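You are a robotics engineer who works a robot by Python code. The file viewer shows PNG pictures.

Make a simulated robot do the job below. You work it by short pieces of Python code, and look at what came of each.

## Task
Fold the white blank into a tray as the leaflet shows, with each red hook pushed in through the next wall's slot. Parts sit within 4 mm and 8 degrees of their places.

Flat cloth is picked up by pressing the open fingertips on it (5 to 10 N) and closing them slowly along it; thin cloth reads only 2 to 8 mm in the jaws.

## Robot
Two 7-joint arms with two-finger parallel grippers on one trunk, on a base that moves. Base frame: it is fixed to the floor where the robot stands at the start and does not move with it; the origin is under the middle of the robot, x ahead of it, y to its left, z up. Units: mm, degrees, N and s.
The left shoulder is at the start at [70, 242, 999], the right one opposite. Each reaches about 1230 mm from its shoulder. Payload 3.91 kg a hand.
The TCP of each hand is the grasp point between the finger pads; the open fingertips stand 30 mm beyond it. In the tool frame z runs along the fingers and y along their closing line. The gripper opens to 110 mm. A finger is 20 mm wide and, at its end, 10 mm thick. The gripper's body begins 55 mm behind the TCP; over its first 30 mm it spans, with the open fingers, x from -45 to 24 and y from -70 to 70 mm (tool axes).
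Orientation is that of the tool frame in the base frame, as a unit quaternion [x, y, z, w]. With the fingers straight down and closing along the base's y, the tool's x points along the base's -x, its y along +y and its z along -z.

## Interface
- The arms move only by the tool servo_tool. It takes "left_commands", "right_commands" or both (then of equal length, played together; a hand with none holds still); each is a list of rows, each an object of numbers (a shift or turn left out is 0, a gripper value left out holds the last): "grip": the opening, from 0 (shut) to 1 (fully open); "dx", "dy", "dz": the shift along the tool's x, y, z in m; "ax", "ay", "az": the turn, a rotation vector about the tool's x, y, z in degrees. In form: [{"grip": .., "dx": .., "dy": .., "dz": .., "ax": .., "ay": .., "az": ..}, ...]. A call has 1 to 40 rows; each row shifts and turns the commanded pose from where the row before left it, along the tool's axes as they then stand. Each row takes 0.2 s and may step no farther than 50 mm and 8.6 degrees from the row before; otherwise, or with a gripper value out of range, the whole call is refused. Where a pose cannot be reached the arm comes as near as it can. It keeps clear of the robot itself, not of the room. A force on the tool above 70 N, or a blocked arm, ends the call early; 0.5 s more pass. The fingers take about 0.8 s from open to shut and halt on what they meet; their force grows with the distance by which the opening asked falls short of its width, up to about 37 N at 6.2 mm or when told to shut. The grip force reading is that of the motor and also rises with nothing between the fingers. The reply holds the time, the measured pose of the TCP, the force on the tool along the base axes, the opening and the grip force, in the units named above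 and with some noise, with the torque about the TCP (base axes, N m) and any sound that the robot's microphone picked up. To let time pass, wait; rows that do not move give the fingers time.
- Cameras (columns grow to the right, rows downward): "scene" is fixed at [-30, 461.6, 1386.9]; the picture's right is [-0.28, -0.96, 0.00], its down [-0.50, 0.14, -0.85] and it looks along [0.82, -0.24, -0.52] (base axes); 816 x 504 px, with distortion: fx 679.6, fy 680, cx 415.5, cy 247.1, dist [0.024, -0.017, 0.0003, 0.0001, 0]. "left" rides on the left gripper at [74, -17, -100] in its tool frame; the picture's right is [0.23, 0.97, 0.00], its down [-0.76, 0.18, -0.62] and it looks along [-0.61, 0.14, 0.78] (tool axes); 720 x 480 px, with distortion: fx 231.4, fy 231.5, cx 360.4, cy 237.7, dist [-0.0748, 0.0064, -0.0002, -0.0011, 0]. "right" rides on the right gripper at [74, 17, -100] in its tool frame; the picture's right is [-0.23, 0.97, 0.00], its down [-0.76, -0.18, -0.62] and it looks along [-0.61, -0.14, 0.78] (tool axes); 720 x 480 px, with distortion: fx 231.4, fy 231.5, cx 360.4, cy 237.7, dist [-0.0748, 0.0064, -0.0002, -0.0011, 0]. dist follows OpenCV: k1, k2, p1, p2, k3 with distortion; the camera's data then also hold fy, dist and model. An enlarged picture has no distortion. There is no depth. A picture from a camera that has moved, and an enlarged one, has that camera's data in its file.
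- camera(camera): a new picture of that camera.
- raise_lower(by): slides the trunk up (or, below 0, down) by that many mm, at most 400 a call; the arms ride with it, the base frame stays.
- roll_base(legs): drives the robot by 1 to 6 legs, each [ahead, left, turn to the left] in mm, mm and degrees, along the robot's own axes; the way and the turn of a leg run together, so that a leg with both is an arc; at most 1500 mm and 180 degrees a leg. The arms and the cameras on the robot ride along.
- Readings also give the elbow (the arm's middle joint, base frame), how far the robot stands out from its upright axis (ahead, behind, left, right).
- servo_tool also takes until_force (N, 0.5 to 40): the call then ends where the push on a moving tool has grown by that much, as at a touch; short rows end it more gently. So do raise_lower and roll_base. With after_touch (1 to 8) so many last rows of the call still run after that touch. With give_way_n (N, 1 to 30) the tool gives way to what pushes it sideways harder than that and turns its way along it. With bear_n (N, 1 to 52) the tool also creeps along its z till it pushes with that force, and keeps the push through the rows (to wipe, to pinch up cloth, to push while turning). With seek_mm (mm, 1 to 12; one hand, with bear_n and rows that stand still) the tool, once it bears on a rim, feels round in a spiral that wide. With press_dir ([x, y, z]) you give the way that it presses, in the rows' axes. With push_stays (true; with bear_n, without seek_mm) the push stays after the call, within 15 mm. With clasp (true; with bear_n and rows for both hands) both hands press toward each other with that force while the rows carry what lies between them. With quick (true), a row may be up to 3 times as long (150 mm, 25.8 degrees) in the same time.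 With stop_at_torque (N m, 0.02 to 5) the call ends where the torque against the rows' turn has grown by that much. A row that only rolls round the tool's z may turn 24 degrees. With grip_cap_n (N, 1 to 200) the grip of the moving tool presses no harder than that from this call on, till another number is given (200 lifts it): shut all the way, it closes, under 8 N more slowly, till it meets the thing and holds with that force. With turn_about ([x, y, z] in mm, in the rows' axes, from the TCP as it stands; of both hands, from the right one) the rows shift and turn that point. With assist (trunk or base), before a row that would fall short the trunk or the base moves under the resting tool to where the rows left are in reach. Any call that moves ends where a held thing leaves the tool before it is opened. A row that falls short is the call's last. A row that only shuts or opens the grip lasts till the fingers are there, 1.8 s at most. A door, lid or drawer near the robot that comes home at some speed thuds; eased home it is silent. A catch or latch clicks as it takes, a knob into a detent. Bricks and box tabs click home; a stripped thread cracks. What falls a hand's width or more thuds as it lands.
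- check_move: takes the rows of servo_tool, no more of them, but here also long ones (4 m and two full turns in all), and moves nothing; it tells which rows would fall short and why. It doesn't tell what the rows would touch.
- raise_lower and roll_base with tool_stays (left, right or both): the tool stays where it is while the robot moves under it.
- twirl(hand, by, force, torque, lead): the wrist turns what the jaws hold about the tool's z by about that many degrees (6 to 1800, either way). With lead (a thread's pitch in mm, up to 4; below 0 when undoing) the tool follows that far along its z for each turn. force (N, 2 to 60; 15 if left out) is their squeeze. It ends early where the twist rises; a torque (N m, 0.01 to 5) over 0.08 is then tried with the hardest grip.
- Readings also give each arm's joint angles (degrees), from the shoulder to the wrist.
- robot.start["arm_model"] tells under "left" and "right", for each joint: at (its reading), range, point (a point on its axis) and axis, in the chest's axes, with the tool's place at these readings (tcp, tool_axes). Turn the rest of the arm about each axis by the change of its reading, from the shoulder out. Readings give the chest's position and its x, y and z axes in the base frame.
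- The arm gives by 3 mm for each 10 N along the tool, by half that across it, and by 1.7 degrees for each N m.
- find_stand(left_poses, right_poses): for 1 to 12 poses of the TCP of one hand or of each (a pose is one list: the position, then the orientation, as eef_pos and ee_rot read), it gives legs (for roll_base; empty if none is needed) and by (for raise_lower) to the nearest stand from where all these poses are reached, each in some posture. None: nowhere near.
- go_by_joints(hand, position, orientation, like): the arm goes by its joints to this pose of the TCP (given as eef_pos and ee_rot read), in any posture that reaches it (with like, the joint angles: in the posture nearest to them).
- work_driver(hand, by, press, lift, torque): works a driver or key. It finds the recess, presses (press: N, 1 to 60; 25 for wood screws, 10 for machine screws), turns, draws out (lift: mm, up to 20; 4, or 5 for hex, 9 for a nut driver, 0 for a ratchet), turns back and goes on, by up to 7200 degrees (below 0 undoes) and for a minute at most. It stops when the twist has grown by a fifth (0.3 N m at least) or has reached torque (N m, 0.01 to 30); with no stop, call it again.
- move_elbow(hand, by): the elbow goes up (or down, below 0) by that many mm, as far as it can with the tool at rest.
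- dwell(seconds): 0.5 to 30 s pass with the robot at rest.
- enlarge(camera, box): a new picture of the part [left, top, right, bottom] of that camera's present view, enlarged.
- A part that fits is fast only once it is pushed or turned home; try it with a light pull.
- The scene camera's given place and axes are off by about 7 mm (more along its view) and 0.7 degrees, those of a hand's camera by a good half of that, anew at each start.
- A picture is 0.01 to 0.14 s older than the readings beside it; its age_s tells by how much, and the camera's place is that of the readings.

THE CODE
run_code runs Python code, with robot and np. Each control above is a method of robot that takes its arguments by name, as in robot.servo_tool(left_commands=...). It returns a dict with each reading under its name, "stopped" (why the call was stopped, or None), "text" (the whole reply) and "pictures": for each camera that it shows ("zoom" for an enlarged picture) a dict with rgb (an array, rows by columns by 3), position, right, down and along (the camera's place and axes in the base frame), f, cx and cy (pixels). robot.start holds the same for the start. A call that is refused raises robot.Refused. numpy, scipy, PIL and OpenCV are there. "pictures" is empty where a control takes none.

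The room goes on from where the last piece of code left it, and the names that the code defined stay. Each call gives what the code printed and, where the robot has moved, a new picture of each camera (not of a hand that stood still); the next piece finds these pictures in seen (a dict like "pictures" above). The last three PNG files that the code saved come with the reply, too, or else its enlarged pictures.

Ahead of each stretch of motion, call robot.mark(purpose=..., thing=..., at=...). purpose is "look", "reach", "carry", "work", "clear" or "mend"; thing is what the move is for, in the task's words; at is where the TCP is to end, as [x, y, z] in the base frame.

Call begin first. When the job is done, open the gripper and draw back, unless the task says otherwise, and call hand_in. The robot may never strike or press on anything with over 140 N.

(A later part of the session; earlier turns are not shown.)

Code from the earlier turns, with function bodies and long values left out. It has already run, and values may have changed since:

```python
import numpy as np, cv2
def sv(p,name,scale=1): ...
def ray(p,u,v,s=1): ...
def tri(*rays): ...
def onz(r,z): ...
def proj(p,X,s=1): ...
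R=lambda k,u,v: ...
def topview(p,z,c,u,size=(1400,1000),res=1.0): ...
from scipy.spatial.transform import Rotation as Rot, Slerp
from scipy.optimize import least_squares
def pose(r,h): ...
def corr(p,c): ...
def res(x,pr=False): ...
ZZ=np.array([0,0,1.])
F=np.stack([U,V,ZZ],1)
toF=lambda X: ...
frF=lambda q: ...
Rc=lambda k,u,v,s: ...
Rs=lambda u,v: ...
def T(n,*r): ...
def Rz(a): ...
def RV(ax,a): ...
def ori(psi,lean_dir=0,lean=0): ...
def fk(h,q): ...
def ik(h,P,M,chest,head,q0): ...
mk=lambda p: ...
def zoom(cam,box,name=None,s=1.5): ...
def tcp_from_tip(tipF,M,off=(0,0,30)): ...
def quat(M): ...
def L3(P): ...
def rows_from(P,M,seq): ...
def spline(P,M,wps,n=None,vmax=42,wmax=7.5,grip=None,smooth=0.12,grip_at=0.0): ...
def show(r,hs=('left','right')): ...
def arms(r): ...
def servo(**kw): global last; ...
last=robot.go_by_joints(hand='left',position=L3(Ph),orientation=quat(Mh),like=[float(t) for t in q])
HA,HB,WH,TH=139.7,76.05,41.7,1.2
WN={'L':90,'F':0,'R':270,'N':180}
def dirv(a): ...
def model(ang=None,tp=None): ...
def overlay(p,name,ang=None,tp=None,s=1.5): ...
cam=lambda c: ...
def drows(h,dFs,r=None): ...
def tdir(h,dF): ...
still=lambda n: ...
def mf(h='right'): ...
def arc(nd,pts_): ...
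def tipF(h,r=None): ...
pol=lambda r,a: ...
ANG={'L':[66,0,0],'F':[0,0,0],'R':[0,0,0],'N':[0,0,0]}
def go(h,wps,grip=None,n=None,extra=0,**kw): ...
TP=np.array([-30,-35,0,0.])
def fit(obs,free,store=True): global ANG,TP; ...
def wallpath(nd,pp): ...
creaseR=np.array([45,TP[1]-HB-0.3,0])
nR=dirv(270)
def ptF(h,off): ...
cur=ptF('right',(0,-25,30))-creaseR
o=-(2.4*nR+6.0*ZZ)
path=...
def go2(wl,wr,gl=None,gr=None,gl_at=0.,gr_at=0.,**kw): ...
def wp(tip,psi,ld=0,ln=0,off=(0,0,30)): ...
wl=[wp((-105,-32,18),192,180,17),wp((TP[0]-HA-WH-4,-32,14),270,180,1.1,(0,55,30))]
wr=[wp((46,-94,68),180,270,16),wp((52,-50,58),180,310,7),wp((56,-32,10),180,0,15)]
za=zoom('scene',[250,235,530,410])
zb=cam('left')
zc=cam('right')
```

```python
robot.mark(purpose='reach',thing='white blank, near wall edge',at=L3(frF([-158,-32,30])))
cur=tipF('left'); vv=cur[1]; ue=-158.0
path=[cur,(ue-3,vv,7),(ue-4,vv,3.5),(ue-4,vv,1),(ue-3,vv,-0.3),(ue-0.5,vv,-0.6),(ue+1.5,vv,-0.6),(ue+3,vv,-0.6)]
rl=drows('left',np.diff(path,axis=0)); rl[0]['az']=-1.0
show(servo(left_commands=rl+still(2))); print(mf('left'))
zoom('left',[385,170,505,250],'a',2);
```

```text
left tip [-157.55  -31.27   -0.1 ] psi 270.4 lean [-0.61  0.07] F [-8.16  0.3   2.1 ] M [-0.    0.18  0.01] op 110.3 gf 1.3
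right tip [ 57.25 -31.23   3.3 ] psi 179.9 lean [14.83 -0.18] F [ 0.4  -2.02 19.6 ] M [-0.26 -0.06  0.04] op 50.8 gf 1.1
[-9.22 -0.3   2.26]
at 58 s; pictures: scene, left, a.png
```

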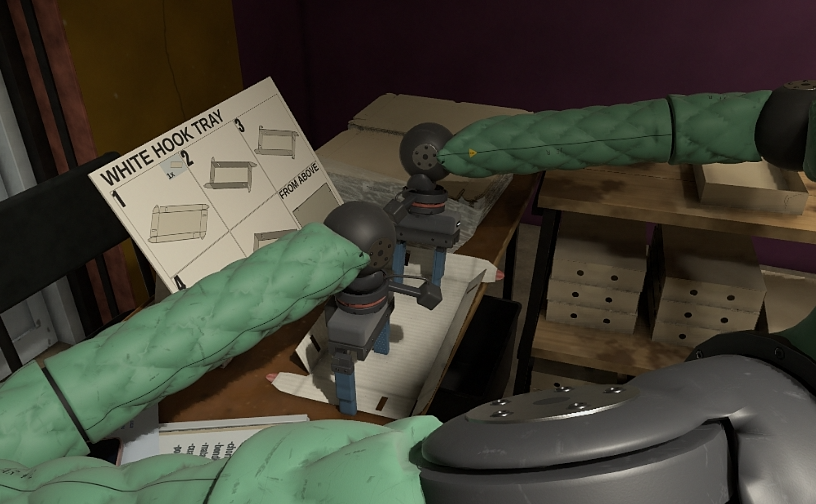

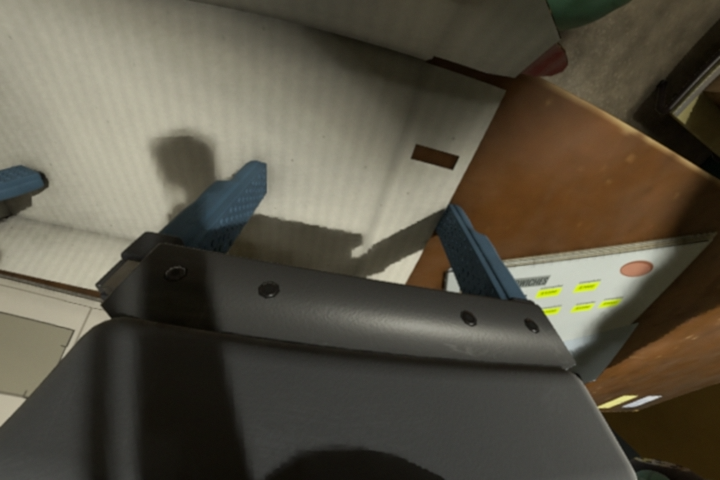

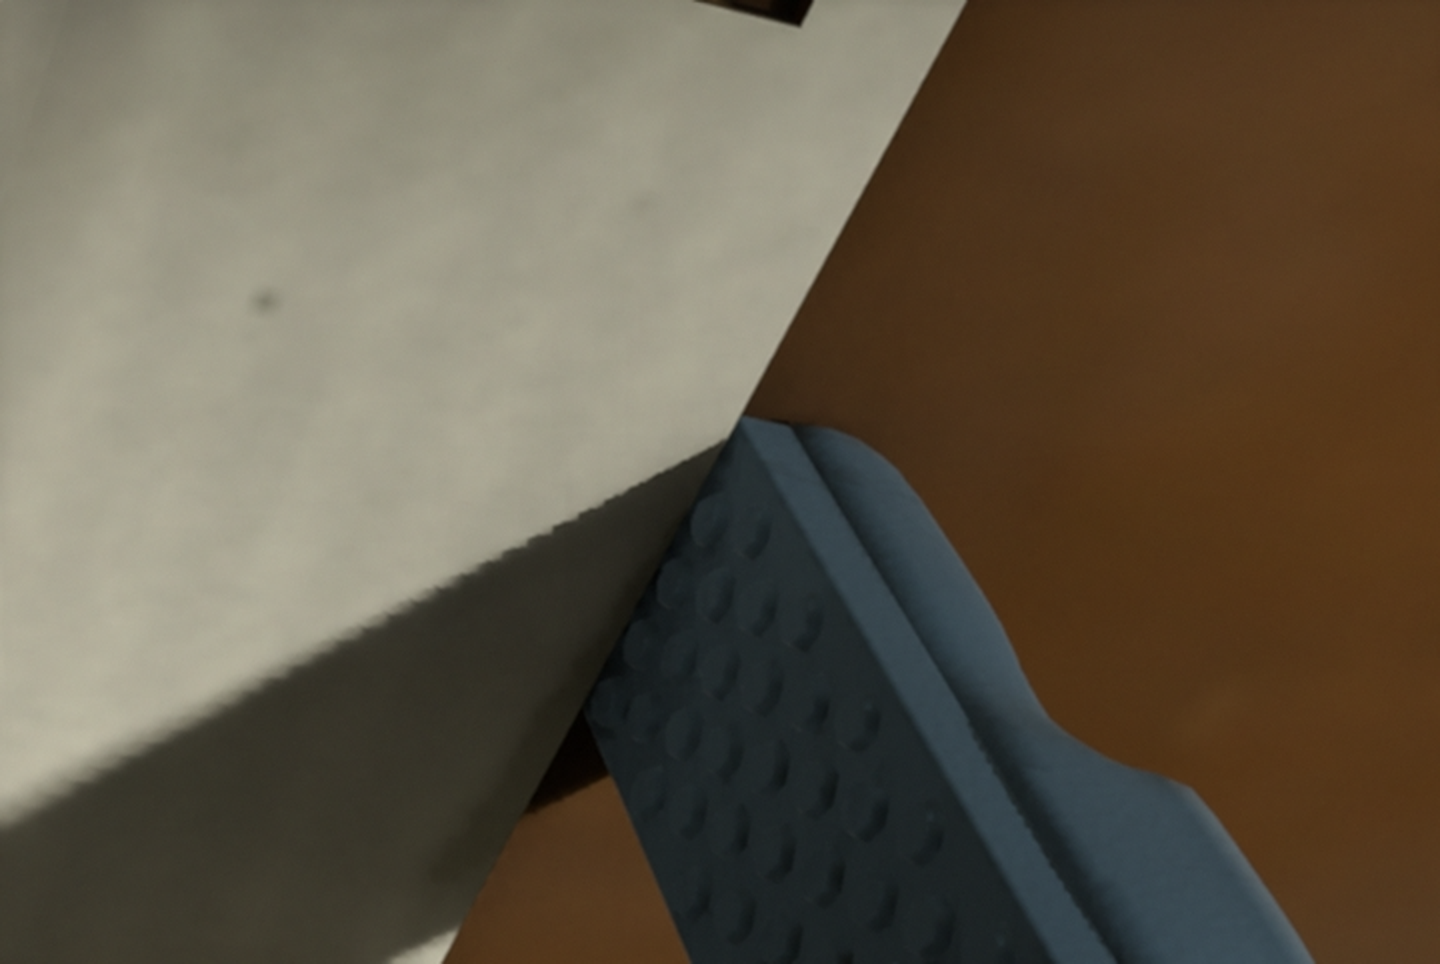

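```python
robot.mark(purpose='work',thing='fold up the near wall of the white blank',at=L3(frF([-113,-32,66])))
n=dirv(180)
path=[39*n-0.6*ZZ,39.1*n-2.8*ZZ,39.1*n-2.8*ZZ]+wallpath(180,[(39,2),(38.7,11),(38.5,21),(38.4,32),(38.2,44)])
show(servo(left_commands=drows('left',np.diff(path,axis=0))))
if (np.array(last['left_wrist_force'])@F)[0]<-1.5:
    path=wallpath(180,[(38.2,44)])+[p-0.5*n+0.8*ZZ for p in wallpath(180,[(37.5,54),(36,68),(35,82),(35,92),(35,97)])]
    show(servo(left_commands=drows('left',np.diff(path,axis=0))+still(4))); print(mf('left'))
ANG['N'][0]=96
za=zoom('scene',[255,310,425,415]); overlay(za,'a',ANG,s=2)
zb=cam('left'); overlay(zb,'b',ANG,s=2)
```

```text
left tip [-145.48  -31.59   26.3 ] psi 270.4 lean [-0.41 -0.04] F [-3.66  0.07  1.7 ] M [ 0.03  0.24 -0.02] op 110.3 gf 1.2
right tip [ 57.98 -31.19   3.28] psi 179.9 lean [14.65 -0.36] F [ 2.72 -0.1  18.8 ] M [-0.24 -0.1   0.09] op 50.8 gf 0.8
left tip [-112.15  -31.59   35.2 ] psi 270.4 lean [-0.87  0.07] F [-3.27 -0.87  0.7 ] M [0.01 0.14 0.03] op 110.3 gf 1.7
right tip [ 58.09 -29.92   3.28] psi 179.9 lean [14.65 -0.36] F [ 0.39 -1.66 20.3 ] M [-0.25 -0.05  0.01] op 50.8 gf 0.8
[-2.62 -0.49  0.49]
at 62 s; pictures: scene, left, a.png, b.png
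```

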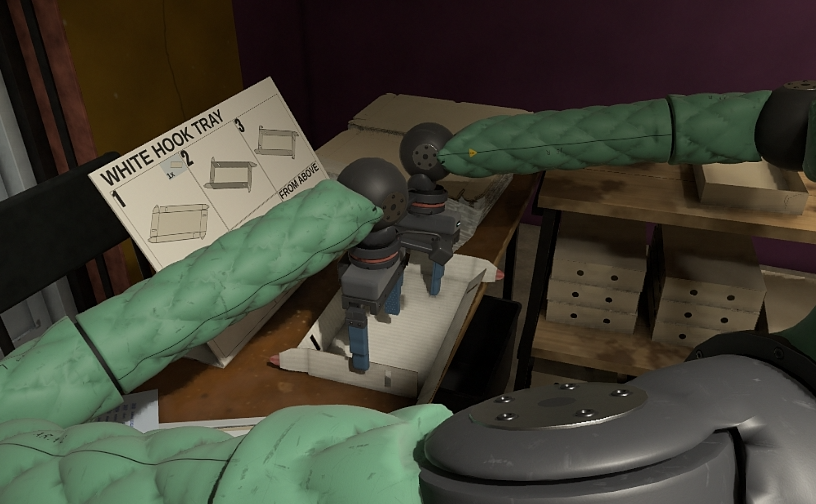

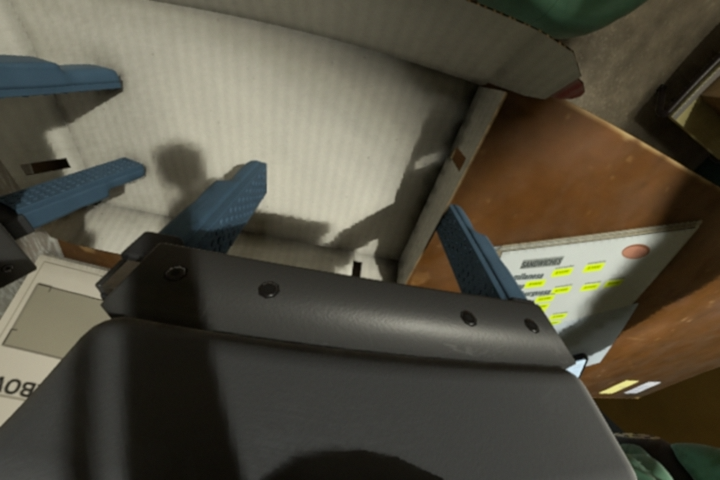

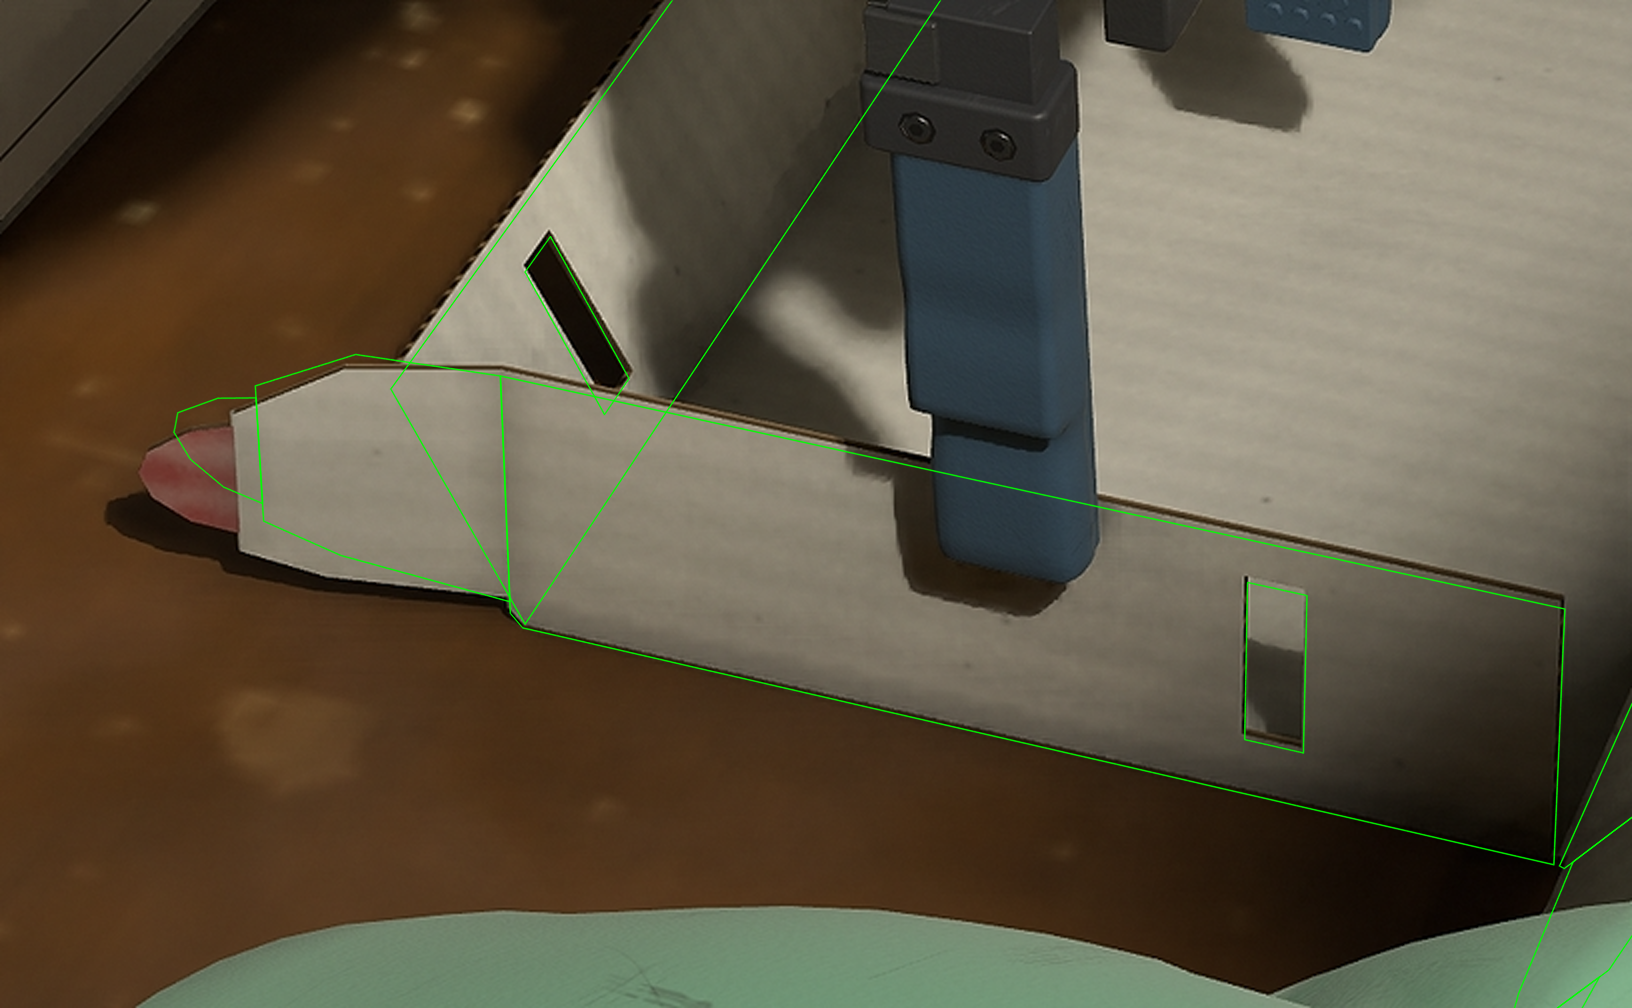

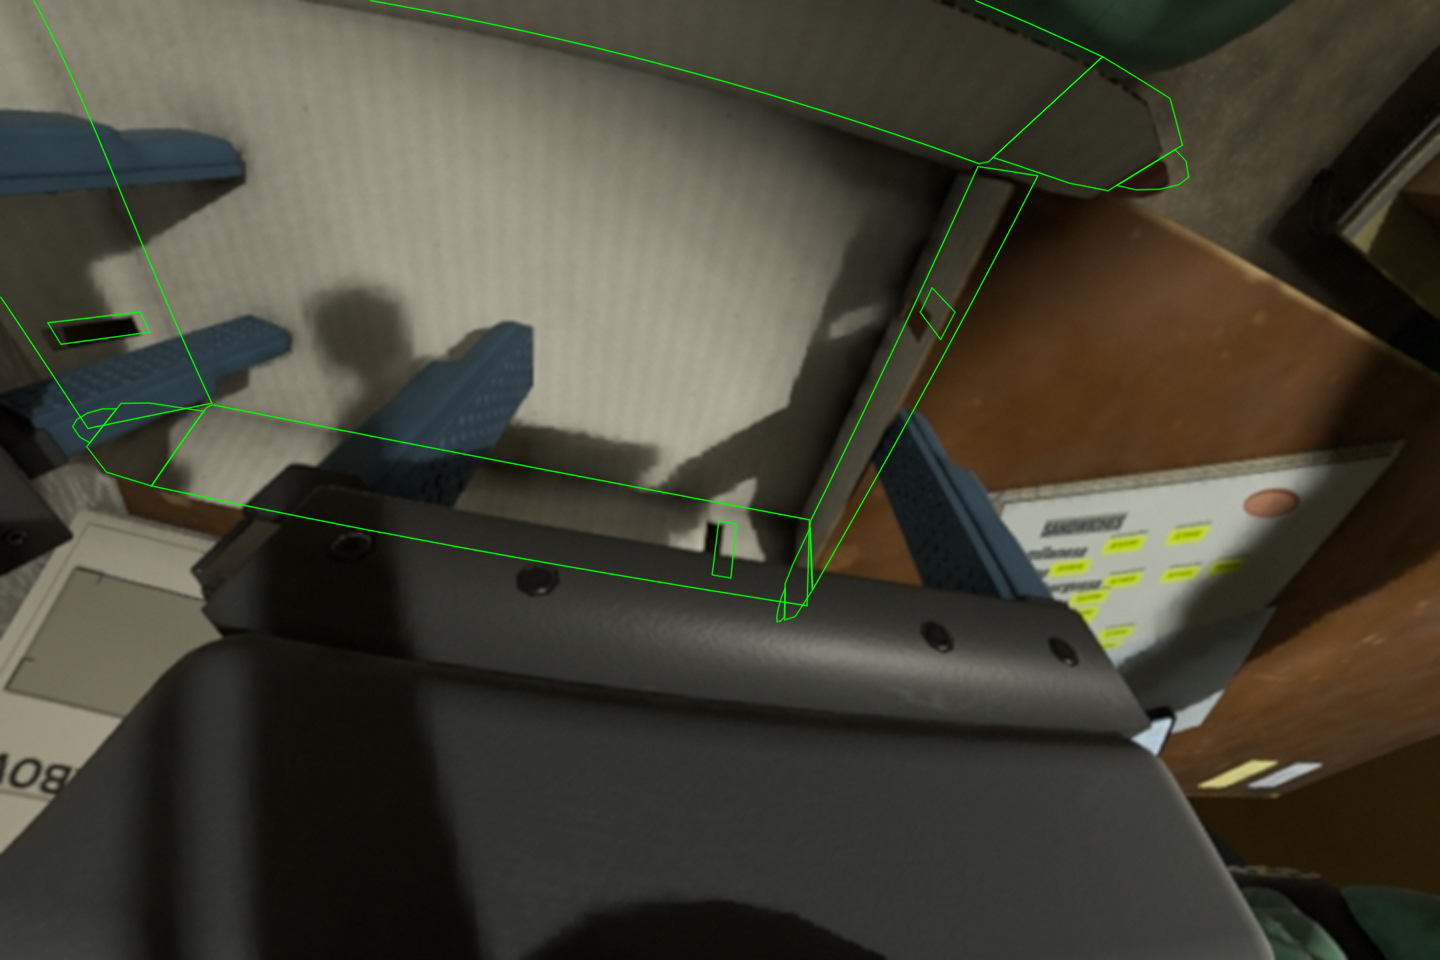

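```python
TP[0]=-32.0
fit([(za,2,'Ne',3,(232,410)),(za,2,'Ne',2,(240,548)),(za,2,'Nh',3,(139,472)),(za,2,'N',1,(1564,594))],['N0','N1','N2'],False)
def hookframe(w,a1,a2,a3,tp=None):
    "point on the hook's crease at wall height 0 (mid-thickness), hook direction, wall up direction"
    tp=TP if tp is None else tp;nd=WN[w]
    n=dirv(nd+tp[3]);t=dirv(nd-90+tp[3]);dn,dt=(HB,HA) if w in 'LR' else (HA,HB)
    c,s=np.cos(np.radians(a1)),np.sin(np.radians(a1));up=c*n+s*ZZ;inn=-s*n+c*ZZ
    o=np.array([tp[0],tp[1],tp[2]+TH/2])+dn*n+(dt+1.8)*t
    d=lambda a:np.cos(np.radians(a))*t+np.sin(np.radians(a))*inn
    return o+37.9*d(a2),d(a2+a3),up
def hookpose(w,a1,a2,a3,sg,gap=6.5,h=14,tp=None):
    o,k,up=hookframe(w,a1,a2,a3,tp)
    xx=sg*k;zz=-up;M=F@np.stack([xx,np.cross(zz,xx),zz],1)
    return tcp_from_tip(o+(gap+10)*k+h*up,M),M
ANG['N']=[48,0,0]
Pk,Mk=hookpose('N',62,0,0,-1,h=44)
robot.mark(purpose='reach',thing='red hook of the near wall',at=L3(hookpose('N',62,0,0,-1)[0]))
show(go('left',[wp((-124,-30,48),270,180,3),wp((-160,25,58),270,180,16),(Pk,Mk)],grip=36,grip_at=0.3,vmax=35)); arms(last)
za=zoom('scene',[225,310,395,415]); overlay(za,'a',ANG,s=2)
zb=zoom('left',[240,90,480,270]); overlay(zb,'b',ANG,s=2)
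```

```text
{'N0': 97.87, 'N1': -13.75, 'N2': -2.46} res [0.8 0.3 0.5 0.4 0.8 0.3 0.7 0.6]
left tip [-192.36   99.4    40.67] psi 270.7 lean [-28.23  -0.45] F [ 0.67 -0.64  1.3 ] M [-0.02 -0.01  0.  ] op 36.4 gf 0.0
right tip [ 57.91 -30.06   3.3 ] psi 179.9 lean [14.83 -0.18] F [-0.59  1.05 20.8 ] M [-0.26 -0.01 -0.03] op 50.8 gf 1.0
left [42.1, 78.0, -53.0, 128.4, 68.4, -60.2, 106.5] elbow [-795.  171.  268.]
right [83.5, 16.3, -95.6, 83.6, -81.0, 78.7, -80.5] elbow [ 176. -531.  296.]
chest [63.1, 104.1, 1118.4]
at 65 s; pictures: scene, left, a.png, b.png
```

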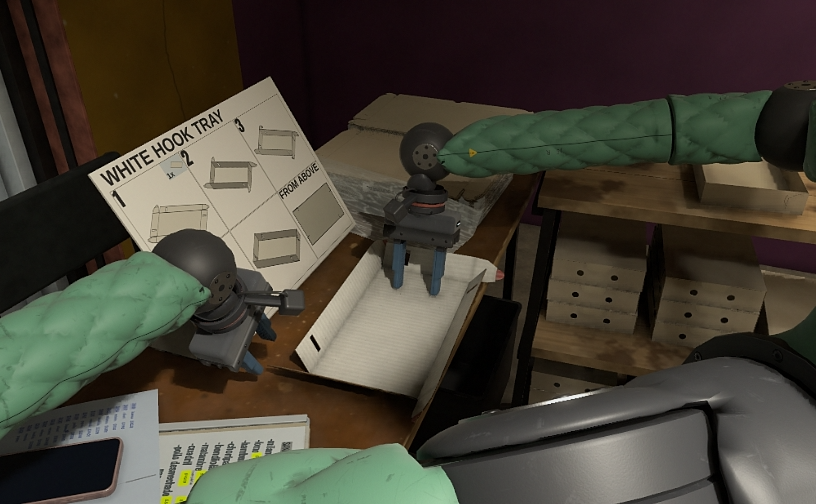

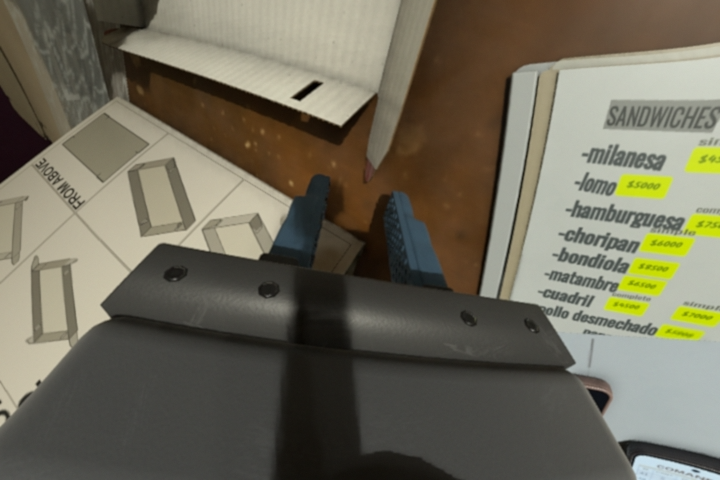

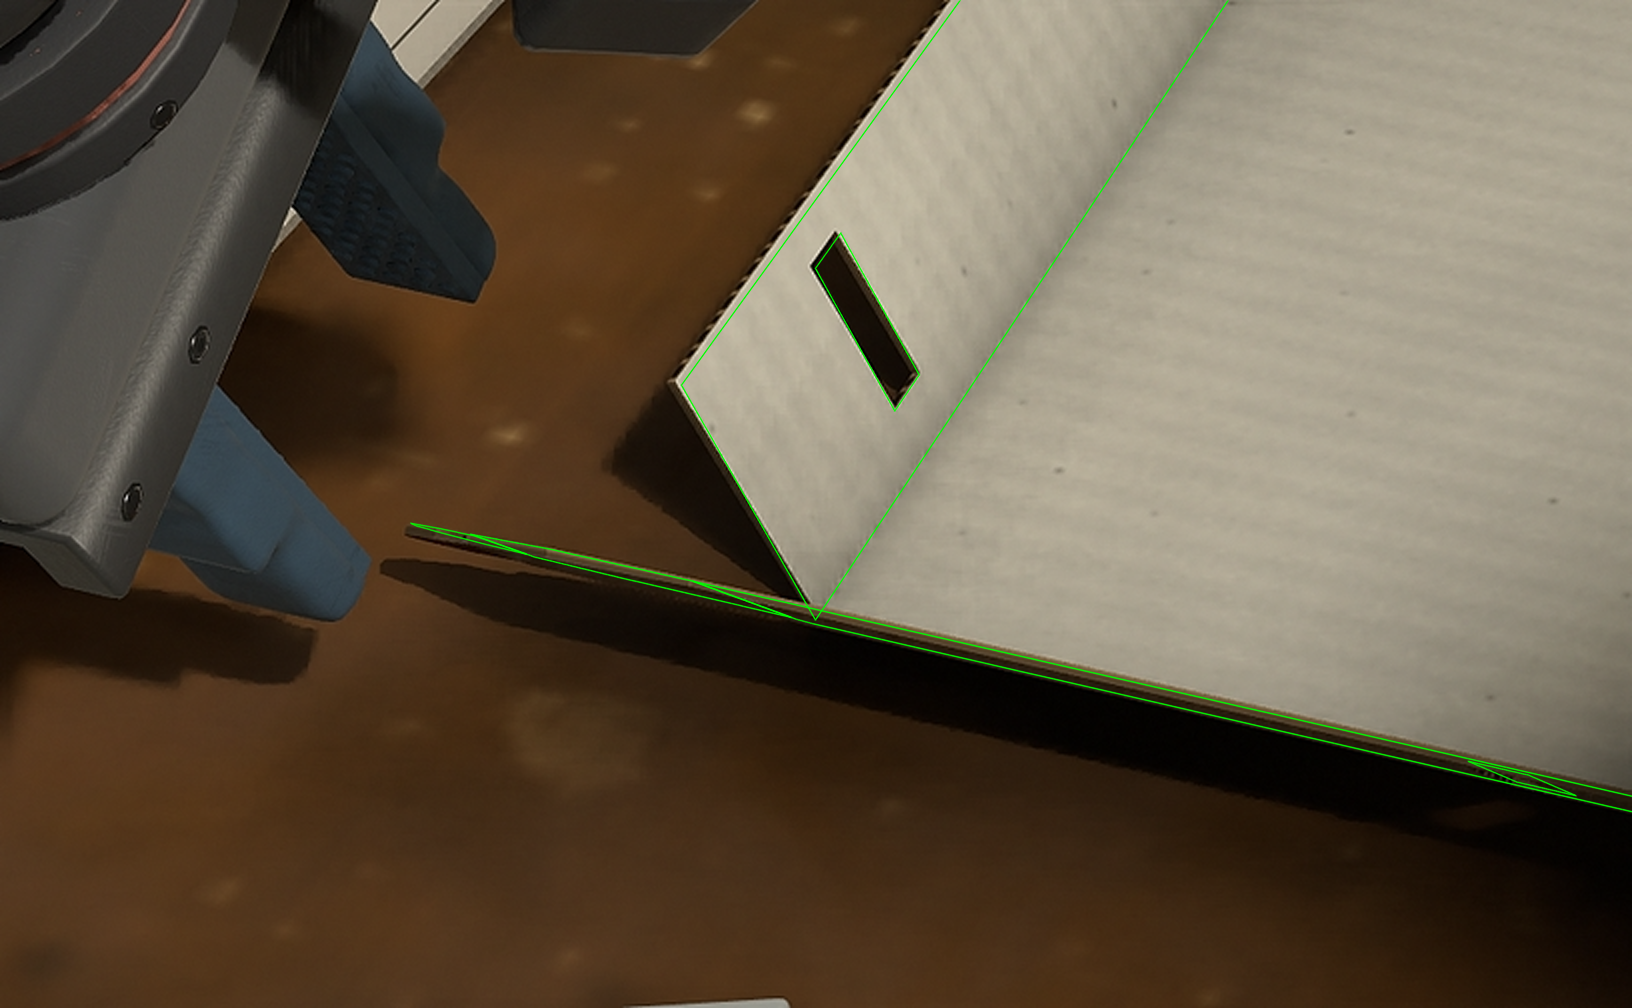

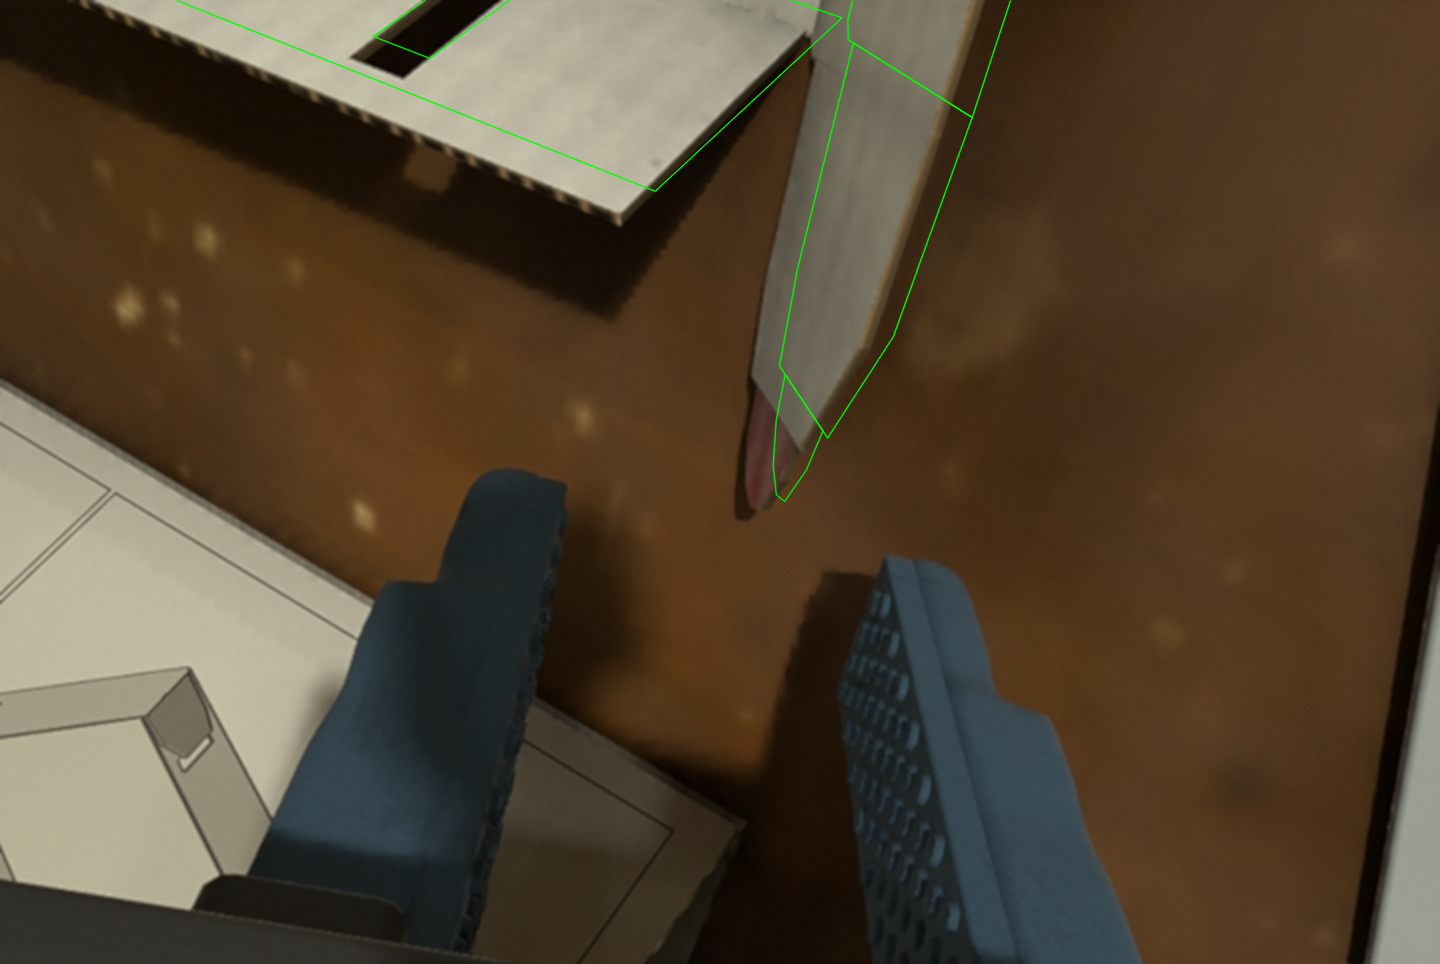

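```python
OFF={'left':np.zeros(3),'right':np.zeros(3)}
def fith(h,obs,tips=(),free=(),rot=True,store=True,r=None):
    "true-minus-read offset of hand h (F axes). obs: (pic,scale,key,idx,px,is_hand_cam); tips: (scene pic,scale,tool point,px)"
    global TP,ANG
    r=r or last;P,M=pose(r,h);tip=P+30*M[:,2];idx={'u':0,'v':1,'z':2,'yaw':3}
    def unpack(x):
        tp=TP.copy();ang={k:list(v) for k,v in ANG.items()}
        for n,val in zip(free,x[6:]):
            if n in idx: tp[idx[n]]=val
            else: ang[n[0]][int(n[1])]=val
        return tp,ang
    def f(x):
        tp,ang=unpack(x);m=model(ang,tp);o=[];d=F@x[:3];Q=Rot.from_rotvec(F@np.radians(x[3:6])).as_matrix()
        def e(p,s,X,px): return list((proj(p,X,s)[0]-px)/s/p['f']*((X-p['position'])@p['along']))
        for p,s,k,i,px,hc in obs:
            X=frF(m[k][i])
            if hc: X=tip+Q.T@(X-d-tip)
            o+=e(p,s,X,px)
        for p,s,t,px in tips: o+=e(p,s,tip+d+Q@(P+M@np.array(t,float)-tip),px)
        return np.r_[o,x[:3]*0.1,x[3:6]*(0.8 if rot else 100)]
    s=least_squares(f,[0.]*6+[TP[idx[n]] if n in idx else ANG[n[0]][int(n[1])] for n in free])
    print('off',s.x[:3],'rot',s.x[3:6],dict(zip(free,np.round(s.x[6:],2).tolist())),'res',np.round(s.fun[:-6],1))
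    if store: TP,ANG=unpack(s.x); OFF[h]=s.x[:3]
fith('left',[(za,2,'L',1,(677,380),0),(za,2,'Ls',2,(836,231),0),(za,2,'Ls',0,(895,409),0),(za,2,'Nh',3,(407,526),0),
(zb,2,'L',1,(620,213),1),(zb,2,'Ls',1,(403,78),1),(zb,2,'Ls',2,(348,57),1),(zb,2,'Ne',2,(753,375),1),(zb,2,'Ne',3,(800,449),1),(zb,2,'Ne',0,(815,62),1)],
[(za,2,(10,-18.9,30),(476,302)),(za,2,(-10,-18.9,30),(352,276)),(za,2,(10,18.9,30),(371,562))],['u','v','N0','N1'])
```

```text
off [-3.28 -3.16  2.38] rot [0.64 0.83 0.1 ] {'u': -31.11, 'v': -31.04, 'N0': 47.84, 'N1': -0.95} res [ 0.3 -0.1  0.3 -0.5 -0.4 -0.5  0.7  0.1  0.4  0.1  0.1  0.4  0.1  0.3  0.2 -0.   0.  -0.2  0.1  0.1  0.   0.7 -1.   0.3  0.  -0.1]
at 65 s; pictures: none, as the robot has not moved
```

```python
def tpose(h):
    P,M=pose(last,h); return P+F@OFF[h],M
def gof(h,start,wps,grip=None,n=None,extra=0,kw2={},**kw):
    s=spline(*start,wps,n=n,grip=grip,**kw); rr=rows_from(*start,s)+still(extra)
    t=robot.check_move(**{h+'_commands':rr})['text']
    if 'every row is in reach' not in t: print(t); raise Exception('reach')
    CMD[h]=wps[-1]
    return servo(**{h+'_commands':rr},**kw2)
CMD={}
def shifted(p,h):
    q=dict(p); q['position']=p['position']+F@OFF[h]; return q
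show(gof('left',tpose('left'),[hookpose('N',62,0,0,-1,gap=6.5,h=14.5)],grip=19,n=5))
za=zoom('scene',[225,310,361,394]); overlay(za,'a',ANG,s=2)
zb=zoom('left',[300,130,420,210]); overlay(shifted(zb,'left'),'b',ANG,s=2)
```

```text
left tip [-175.37   99.85   10.18] psi 270.4 lean [-28.28  -0.23] F [0.44 1.5  0.6 ] M [-0.01 -0.02 -0.01] op 19.3 gf 0.0
right tip [ 57.83 -30.12   3.3 ] psi 179.9 lean [14.83 -0.18] F [ 0.25 -0.19 20.9 ] M [-0.26 -0.02  0.05] op 50.8 gf 1.4
at 66 s; pictures: scene, left, a.png, b.png
```

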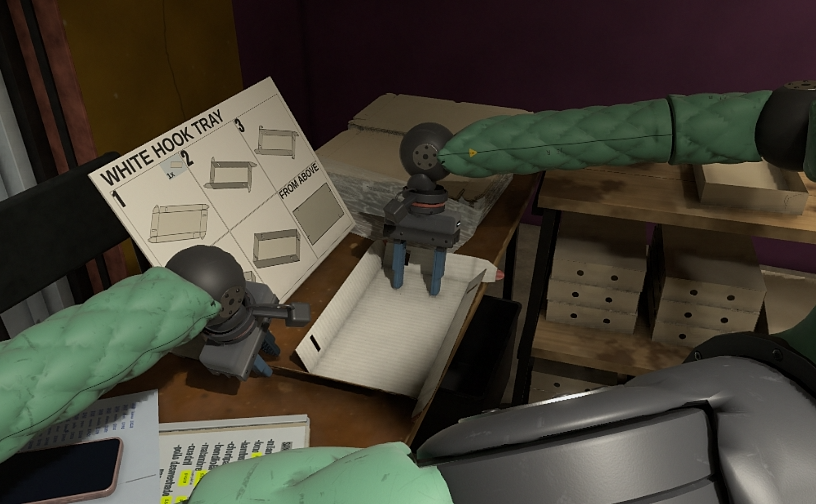

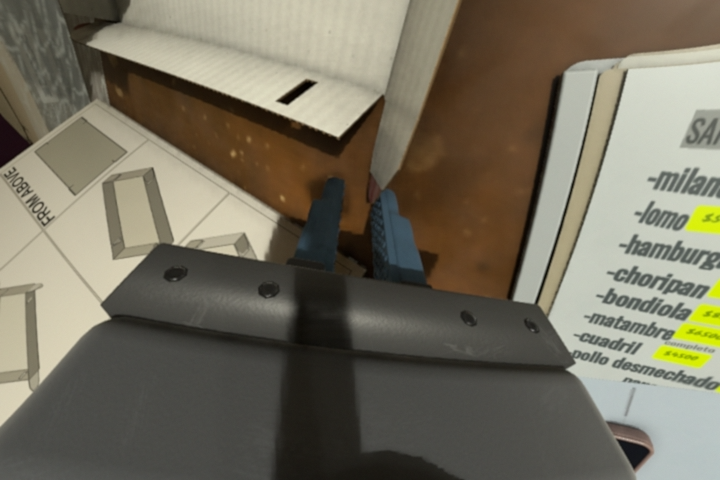

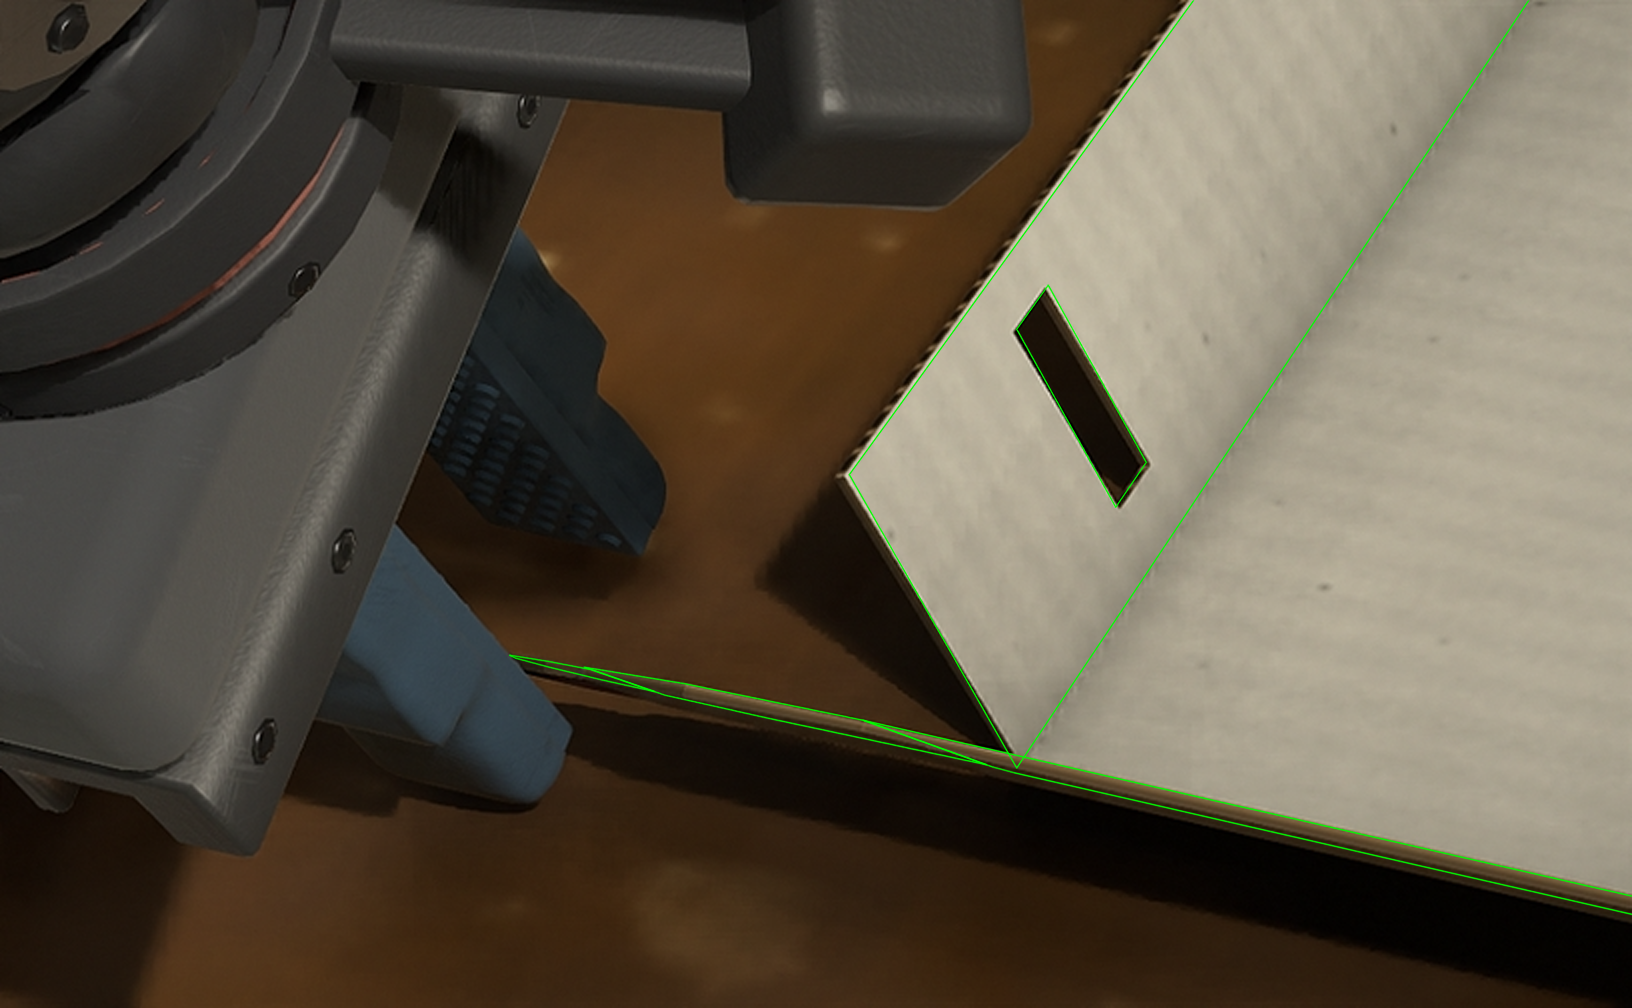

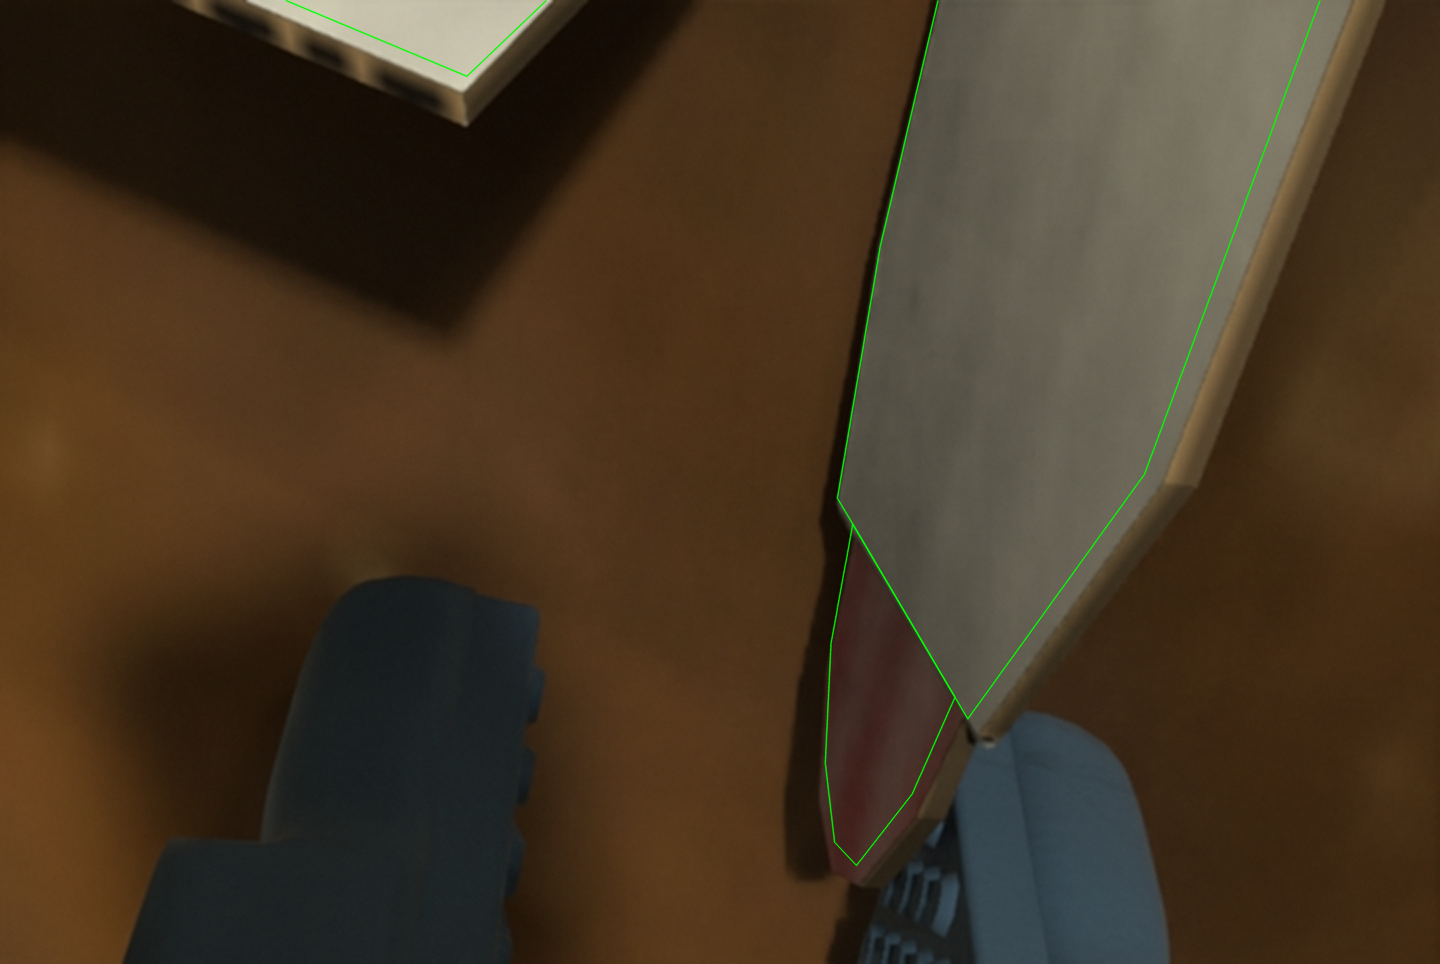

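```python
def play(h,seq,extra=0,**kw):
    rr=rows_from(*CMD[h],seq)+still(extra)
    t=robot.check_move(**{h+'_commands':rr})['text']
    if 'every row is in reach' not in t: print(t); raise Exception('reach')
    CMD[h]=seq[-1][:2]
    return servo(**{h+'_commands':rr},**kw)
hp=lambda a3,g=None,h=14.5:hookpose('N',62,0,a3,-1,gap=6.5,h=h)+(g,)
robot.mark(purpose='work',thing='bend the red hook of the near wall',at=L3(hp(128)[0]))
show(servo(left_commands=[dict(grip=0.)],grip_cap_n=8),['left'])
zb=zoom('left',[300,130,420,210]); overlay(shifted(zb,'left'),'c',{**ANG,'N':[62,0,0]},s=2)
show(play('left',[hp(a) for a in [5,15,29,44,59,74,89,103,115,123,127]],extra=2)); print(mf('left'))
za=zoom('scene',[225,310,361,394]); overlay(za,'a',{**ANG,'N':[62,0,127]},s=2)
zb=zoom('left',[280,140,440,246]); overlay(shifted(zb,'left'),'b',{**ANG,'N':[62,0,127]},s=2)
```

```text
left tip [-175.61   99.86    9.75] psi 270.5 lean [-27.75  -0.26] F [ 1.7  -1.99  1.  ] M [ 0.02  0.01 -0.01] op 0.4 gf 23.3
Traceback (most recent call last):
  File "code38", line 12, in <module>
    show(play('left',[hp(a) for a in [5,15,29,44,59,74,89,103,115,123,127]],extra=2)); print(mf('left'))
         ~~~~^^^^^^^^^^^^^^^^^^^^^^^^^^^^^^^^^^^^^^^^^^^^^^^^^^^^^^^^^^^^^^^^^^^^^^^
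  File "code38", line 7, in play
    return servo(**{h+'_commands':rr},**kw)
  File "code15", line 36, in servo
    last=robot.servo_tool(**kw); return last
Refused: row 2 steps farther than a row can; nothing moved
at 68 s; pictures: scene, left, c.png
```

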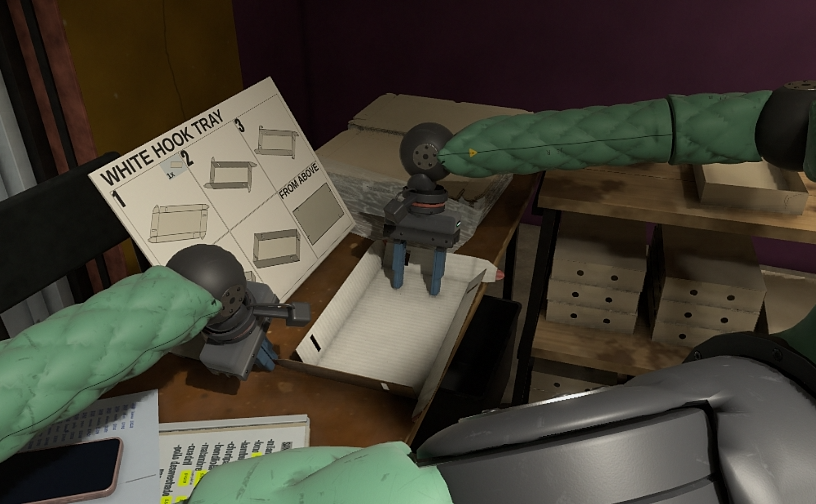

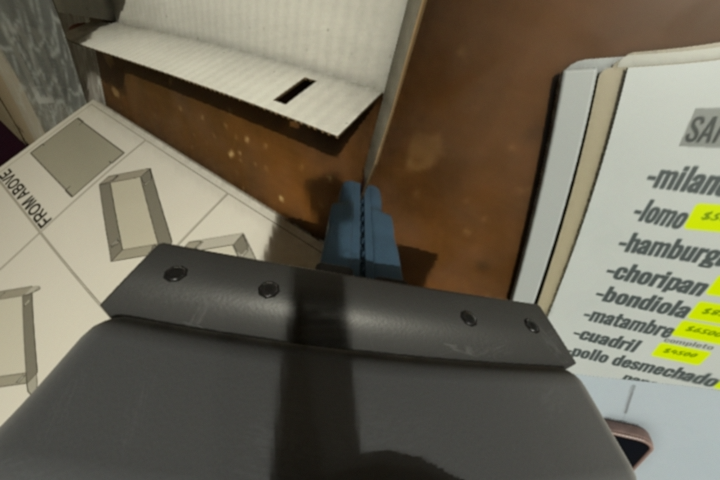

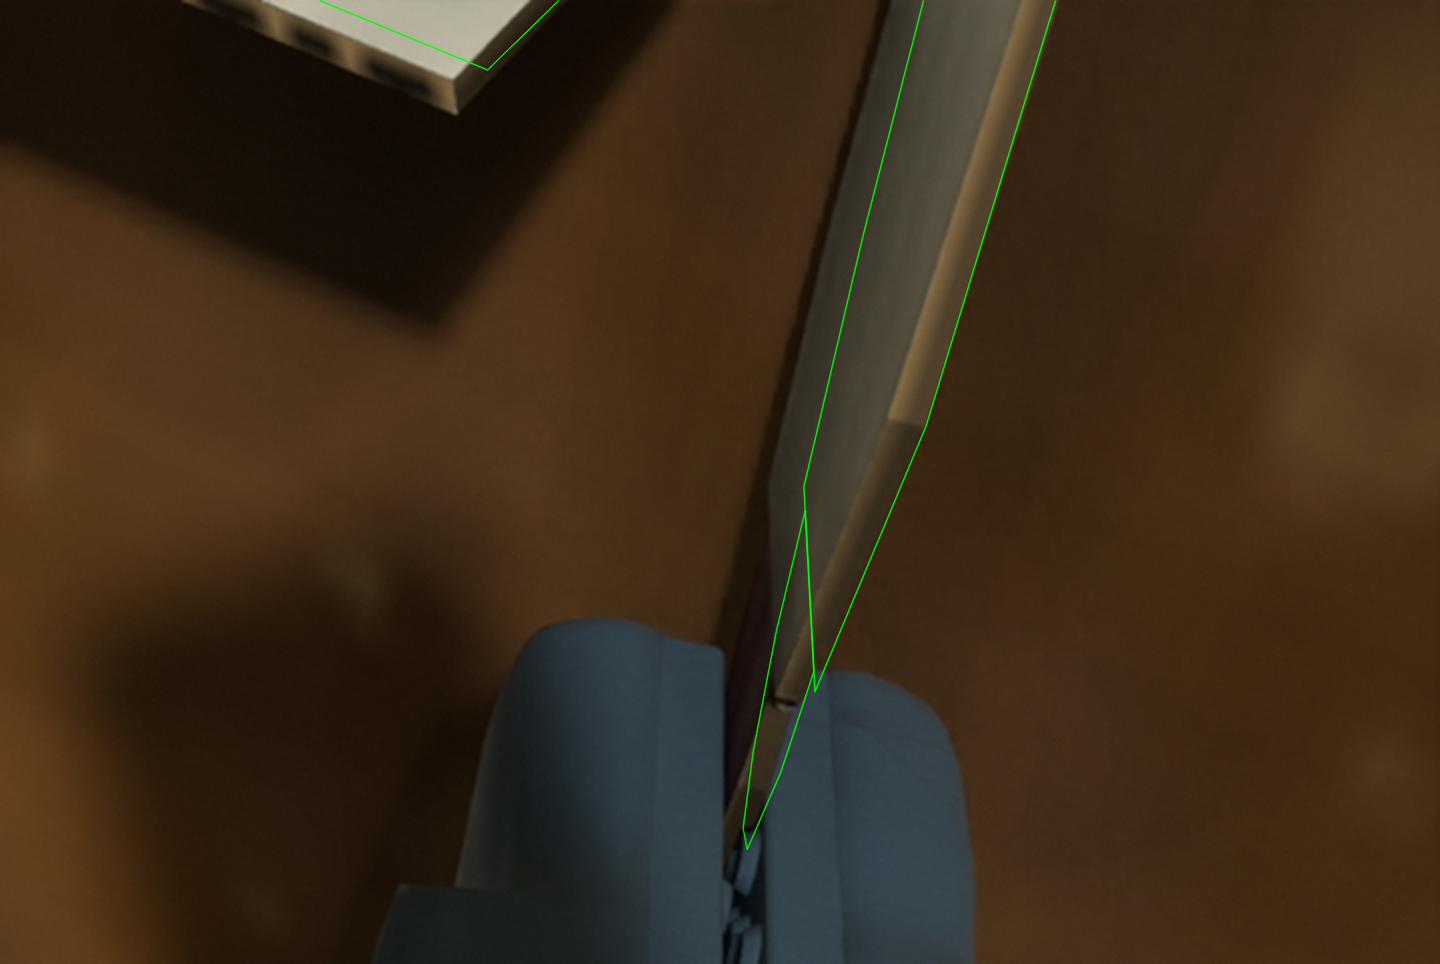

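```python
def play(h,seq,extra=0,**kw):
    rr=rows_from(*CMD[h],seq)+still(extra)
    t=robot.check_move(**{h+'_commands':rr})['text']
    if 'every row is in reach' not in t: print(t); raise Exception('reach')
    r=servo(**{h+'_commands':rr},**kw); CMD[h]=seq[-1][:2]
    return r
CMD['left']=hp(0)[:2]
A3=[4]+list(np.arange(1,15)*8.45+4)+[127]
show(play('left',[hp(a) for a in A3],extra=2)); print(mf('left'))
za=zoom('scene',[225,310,361,394]); overlay(za,'a',{**ANG,'N':[62,0,127]},s=2)
zb=zoom('left',[280,140,440,246]); overlay(shifted(zb,'left'),'b',{**ANG,'N':[62,0,127]},s=2)
```

```text
left tip [-164.01   75.21   16.97] psi 139.8 lean [-28.25  -0.24] F [ 3.17 -1.13 -2.5 ] M [ 0.04 -0.07  0.06] op 0.5 gf 24.0
right tip [ 58.77 -31.27   3.51] psi 179.8 lean [14.89 -0.41] F [-0.09  1.39 20.5 ] M [-0.25 -0.04 -0.11] op 50.8 gf 0.8
[ 2.42 -1.97 -2.72]
at 72 s; pictures: scene, left, a.png, b.png
```

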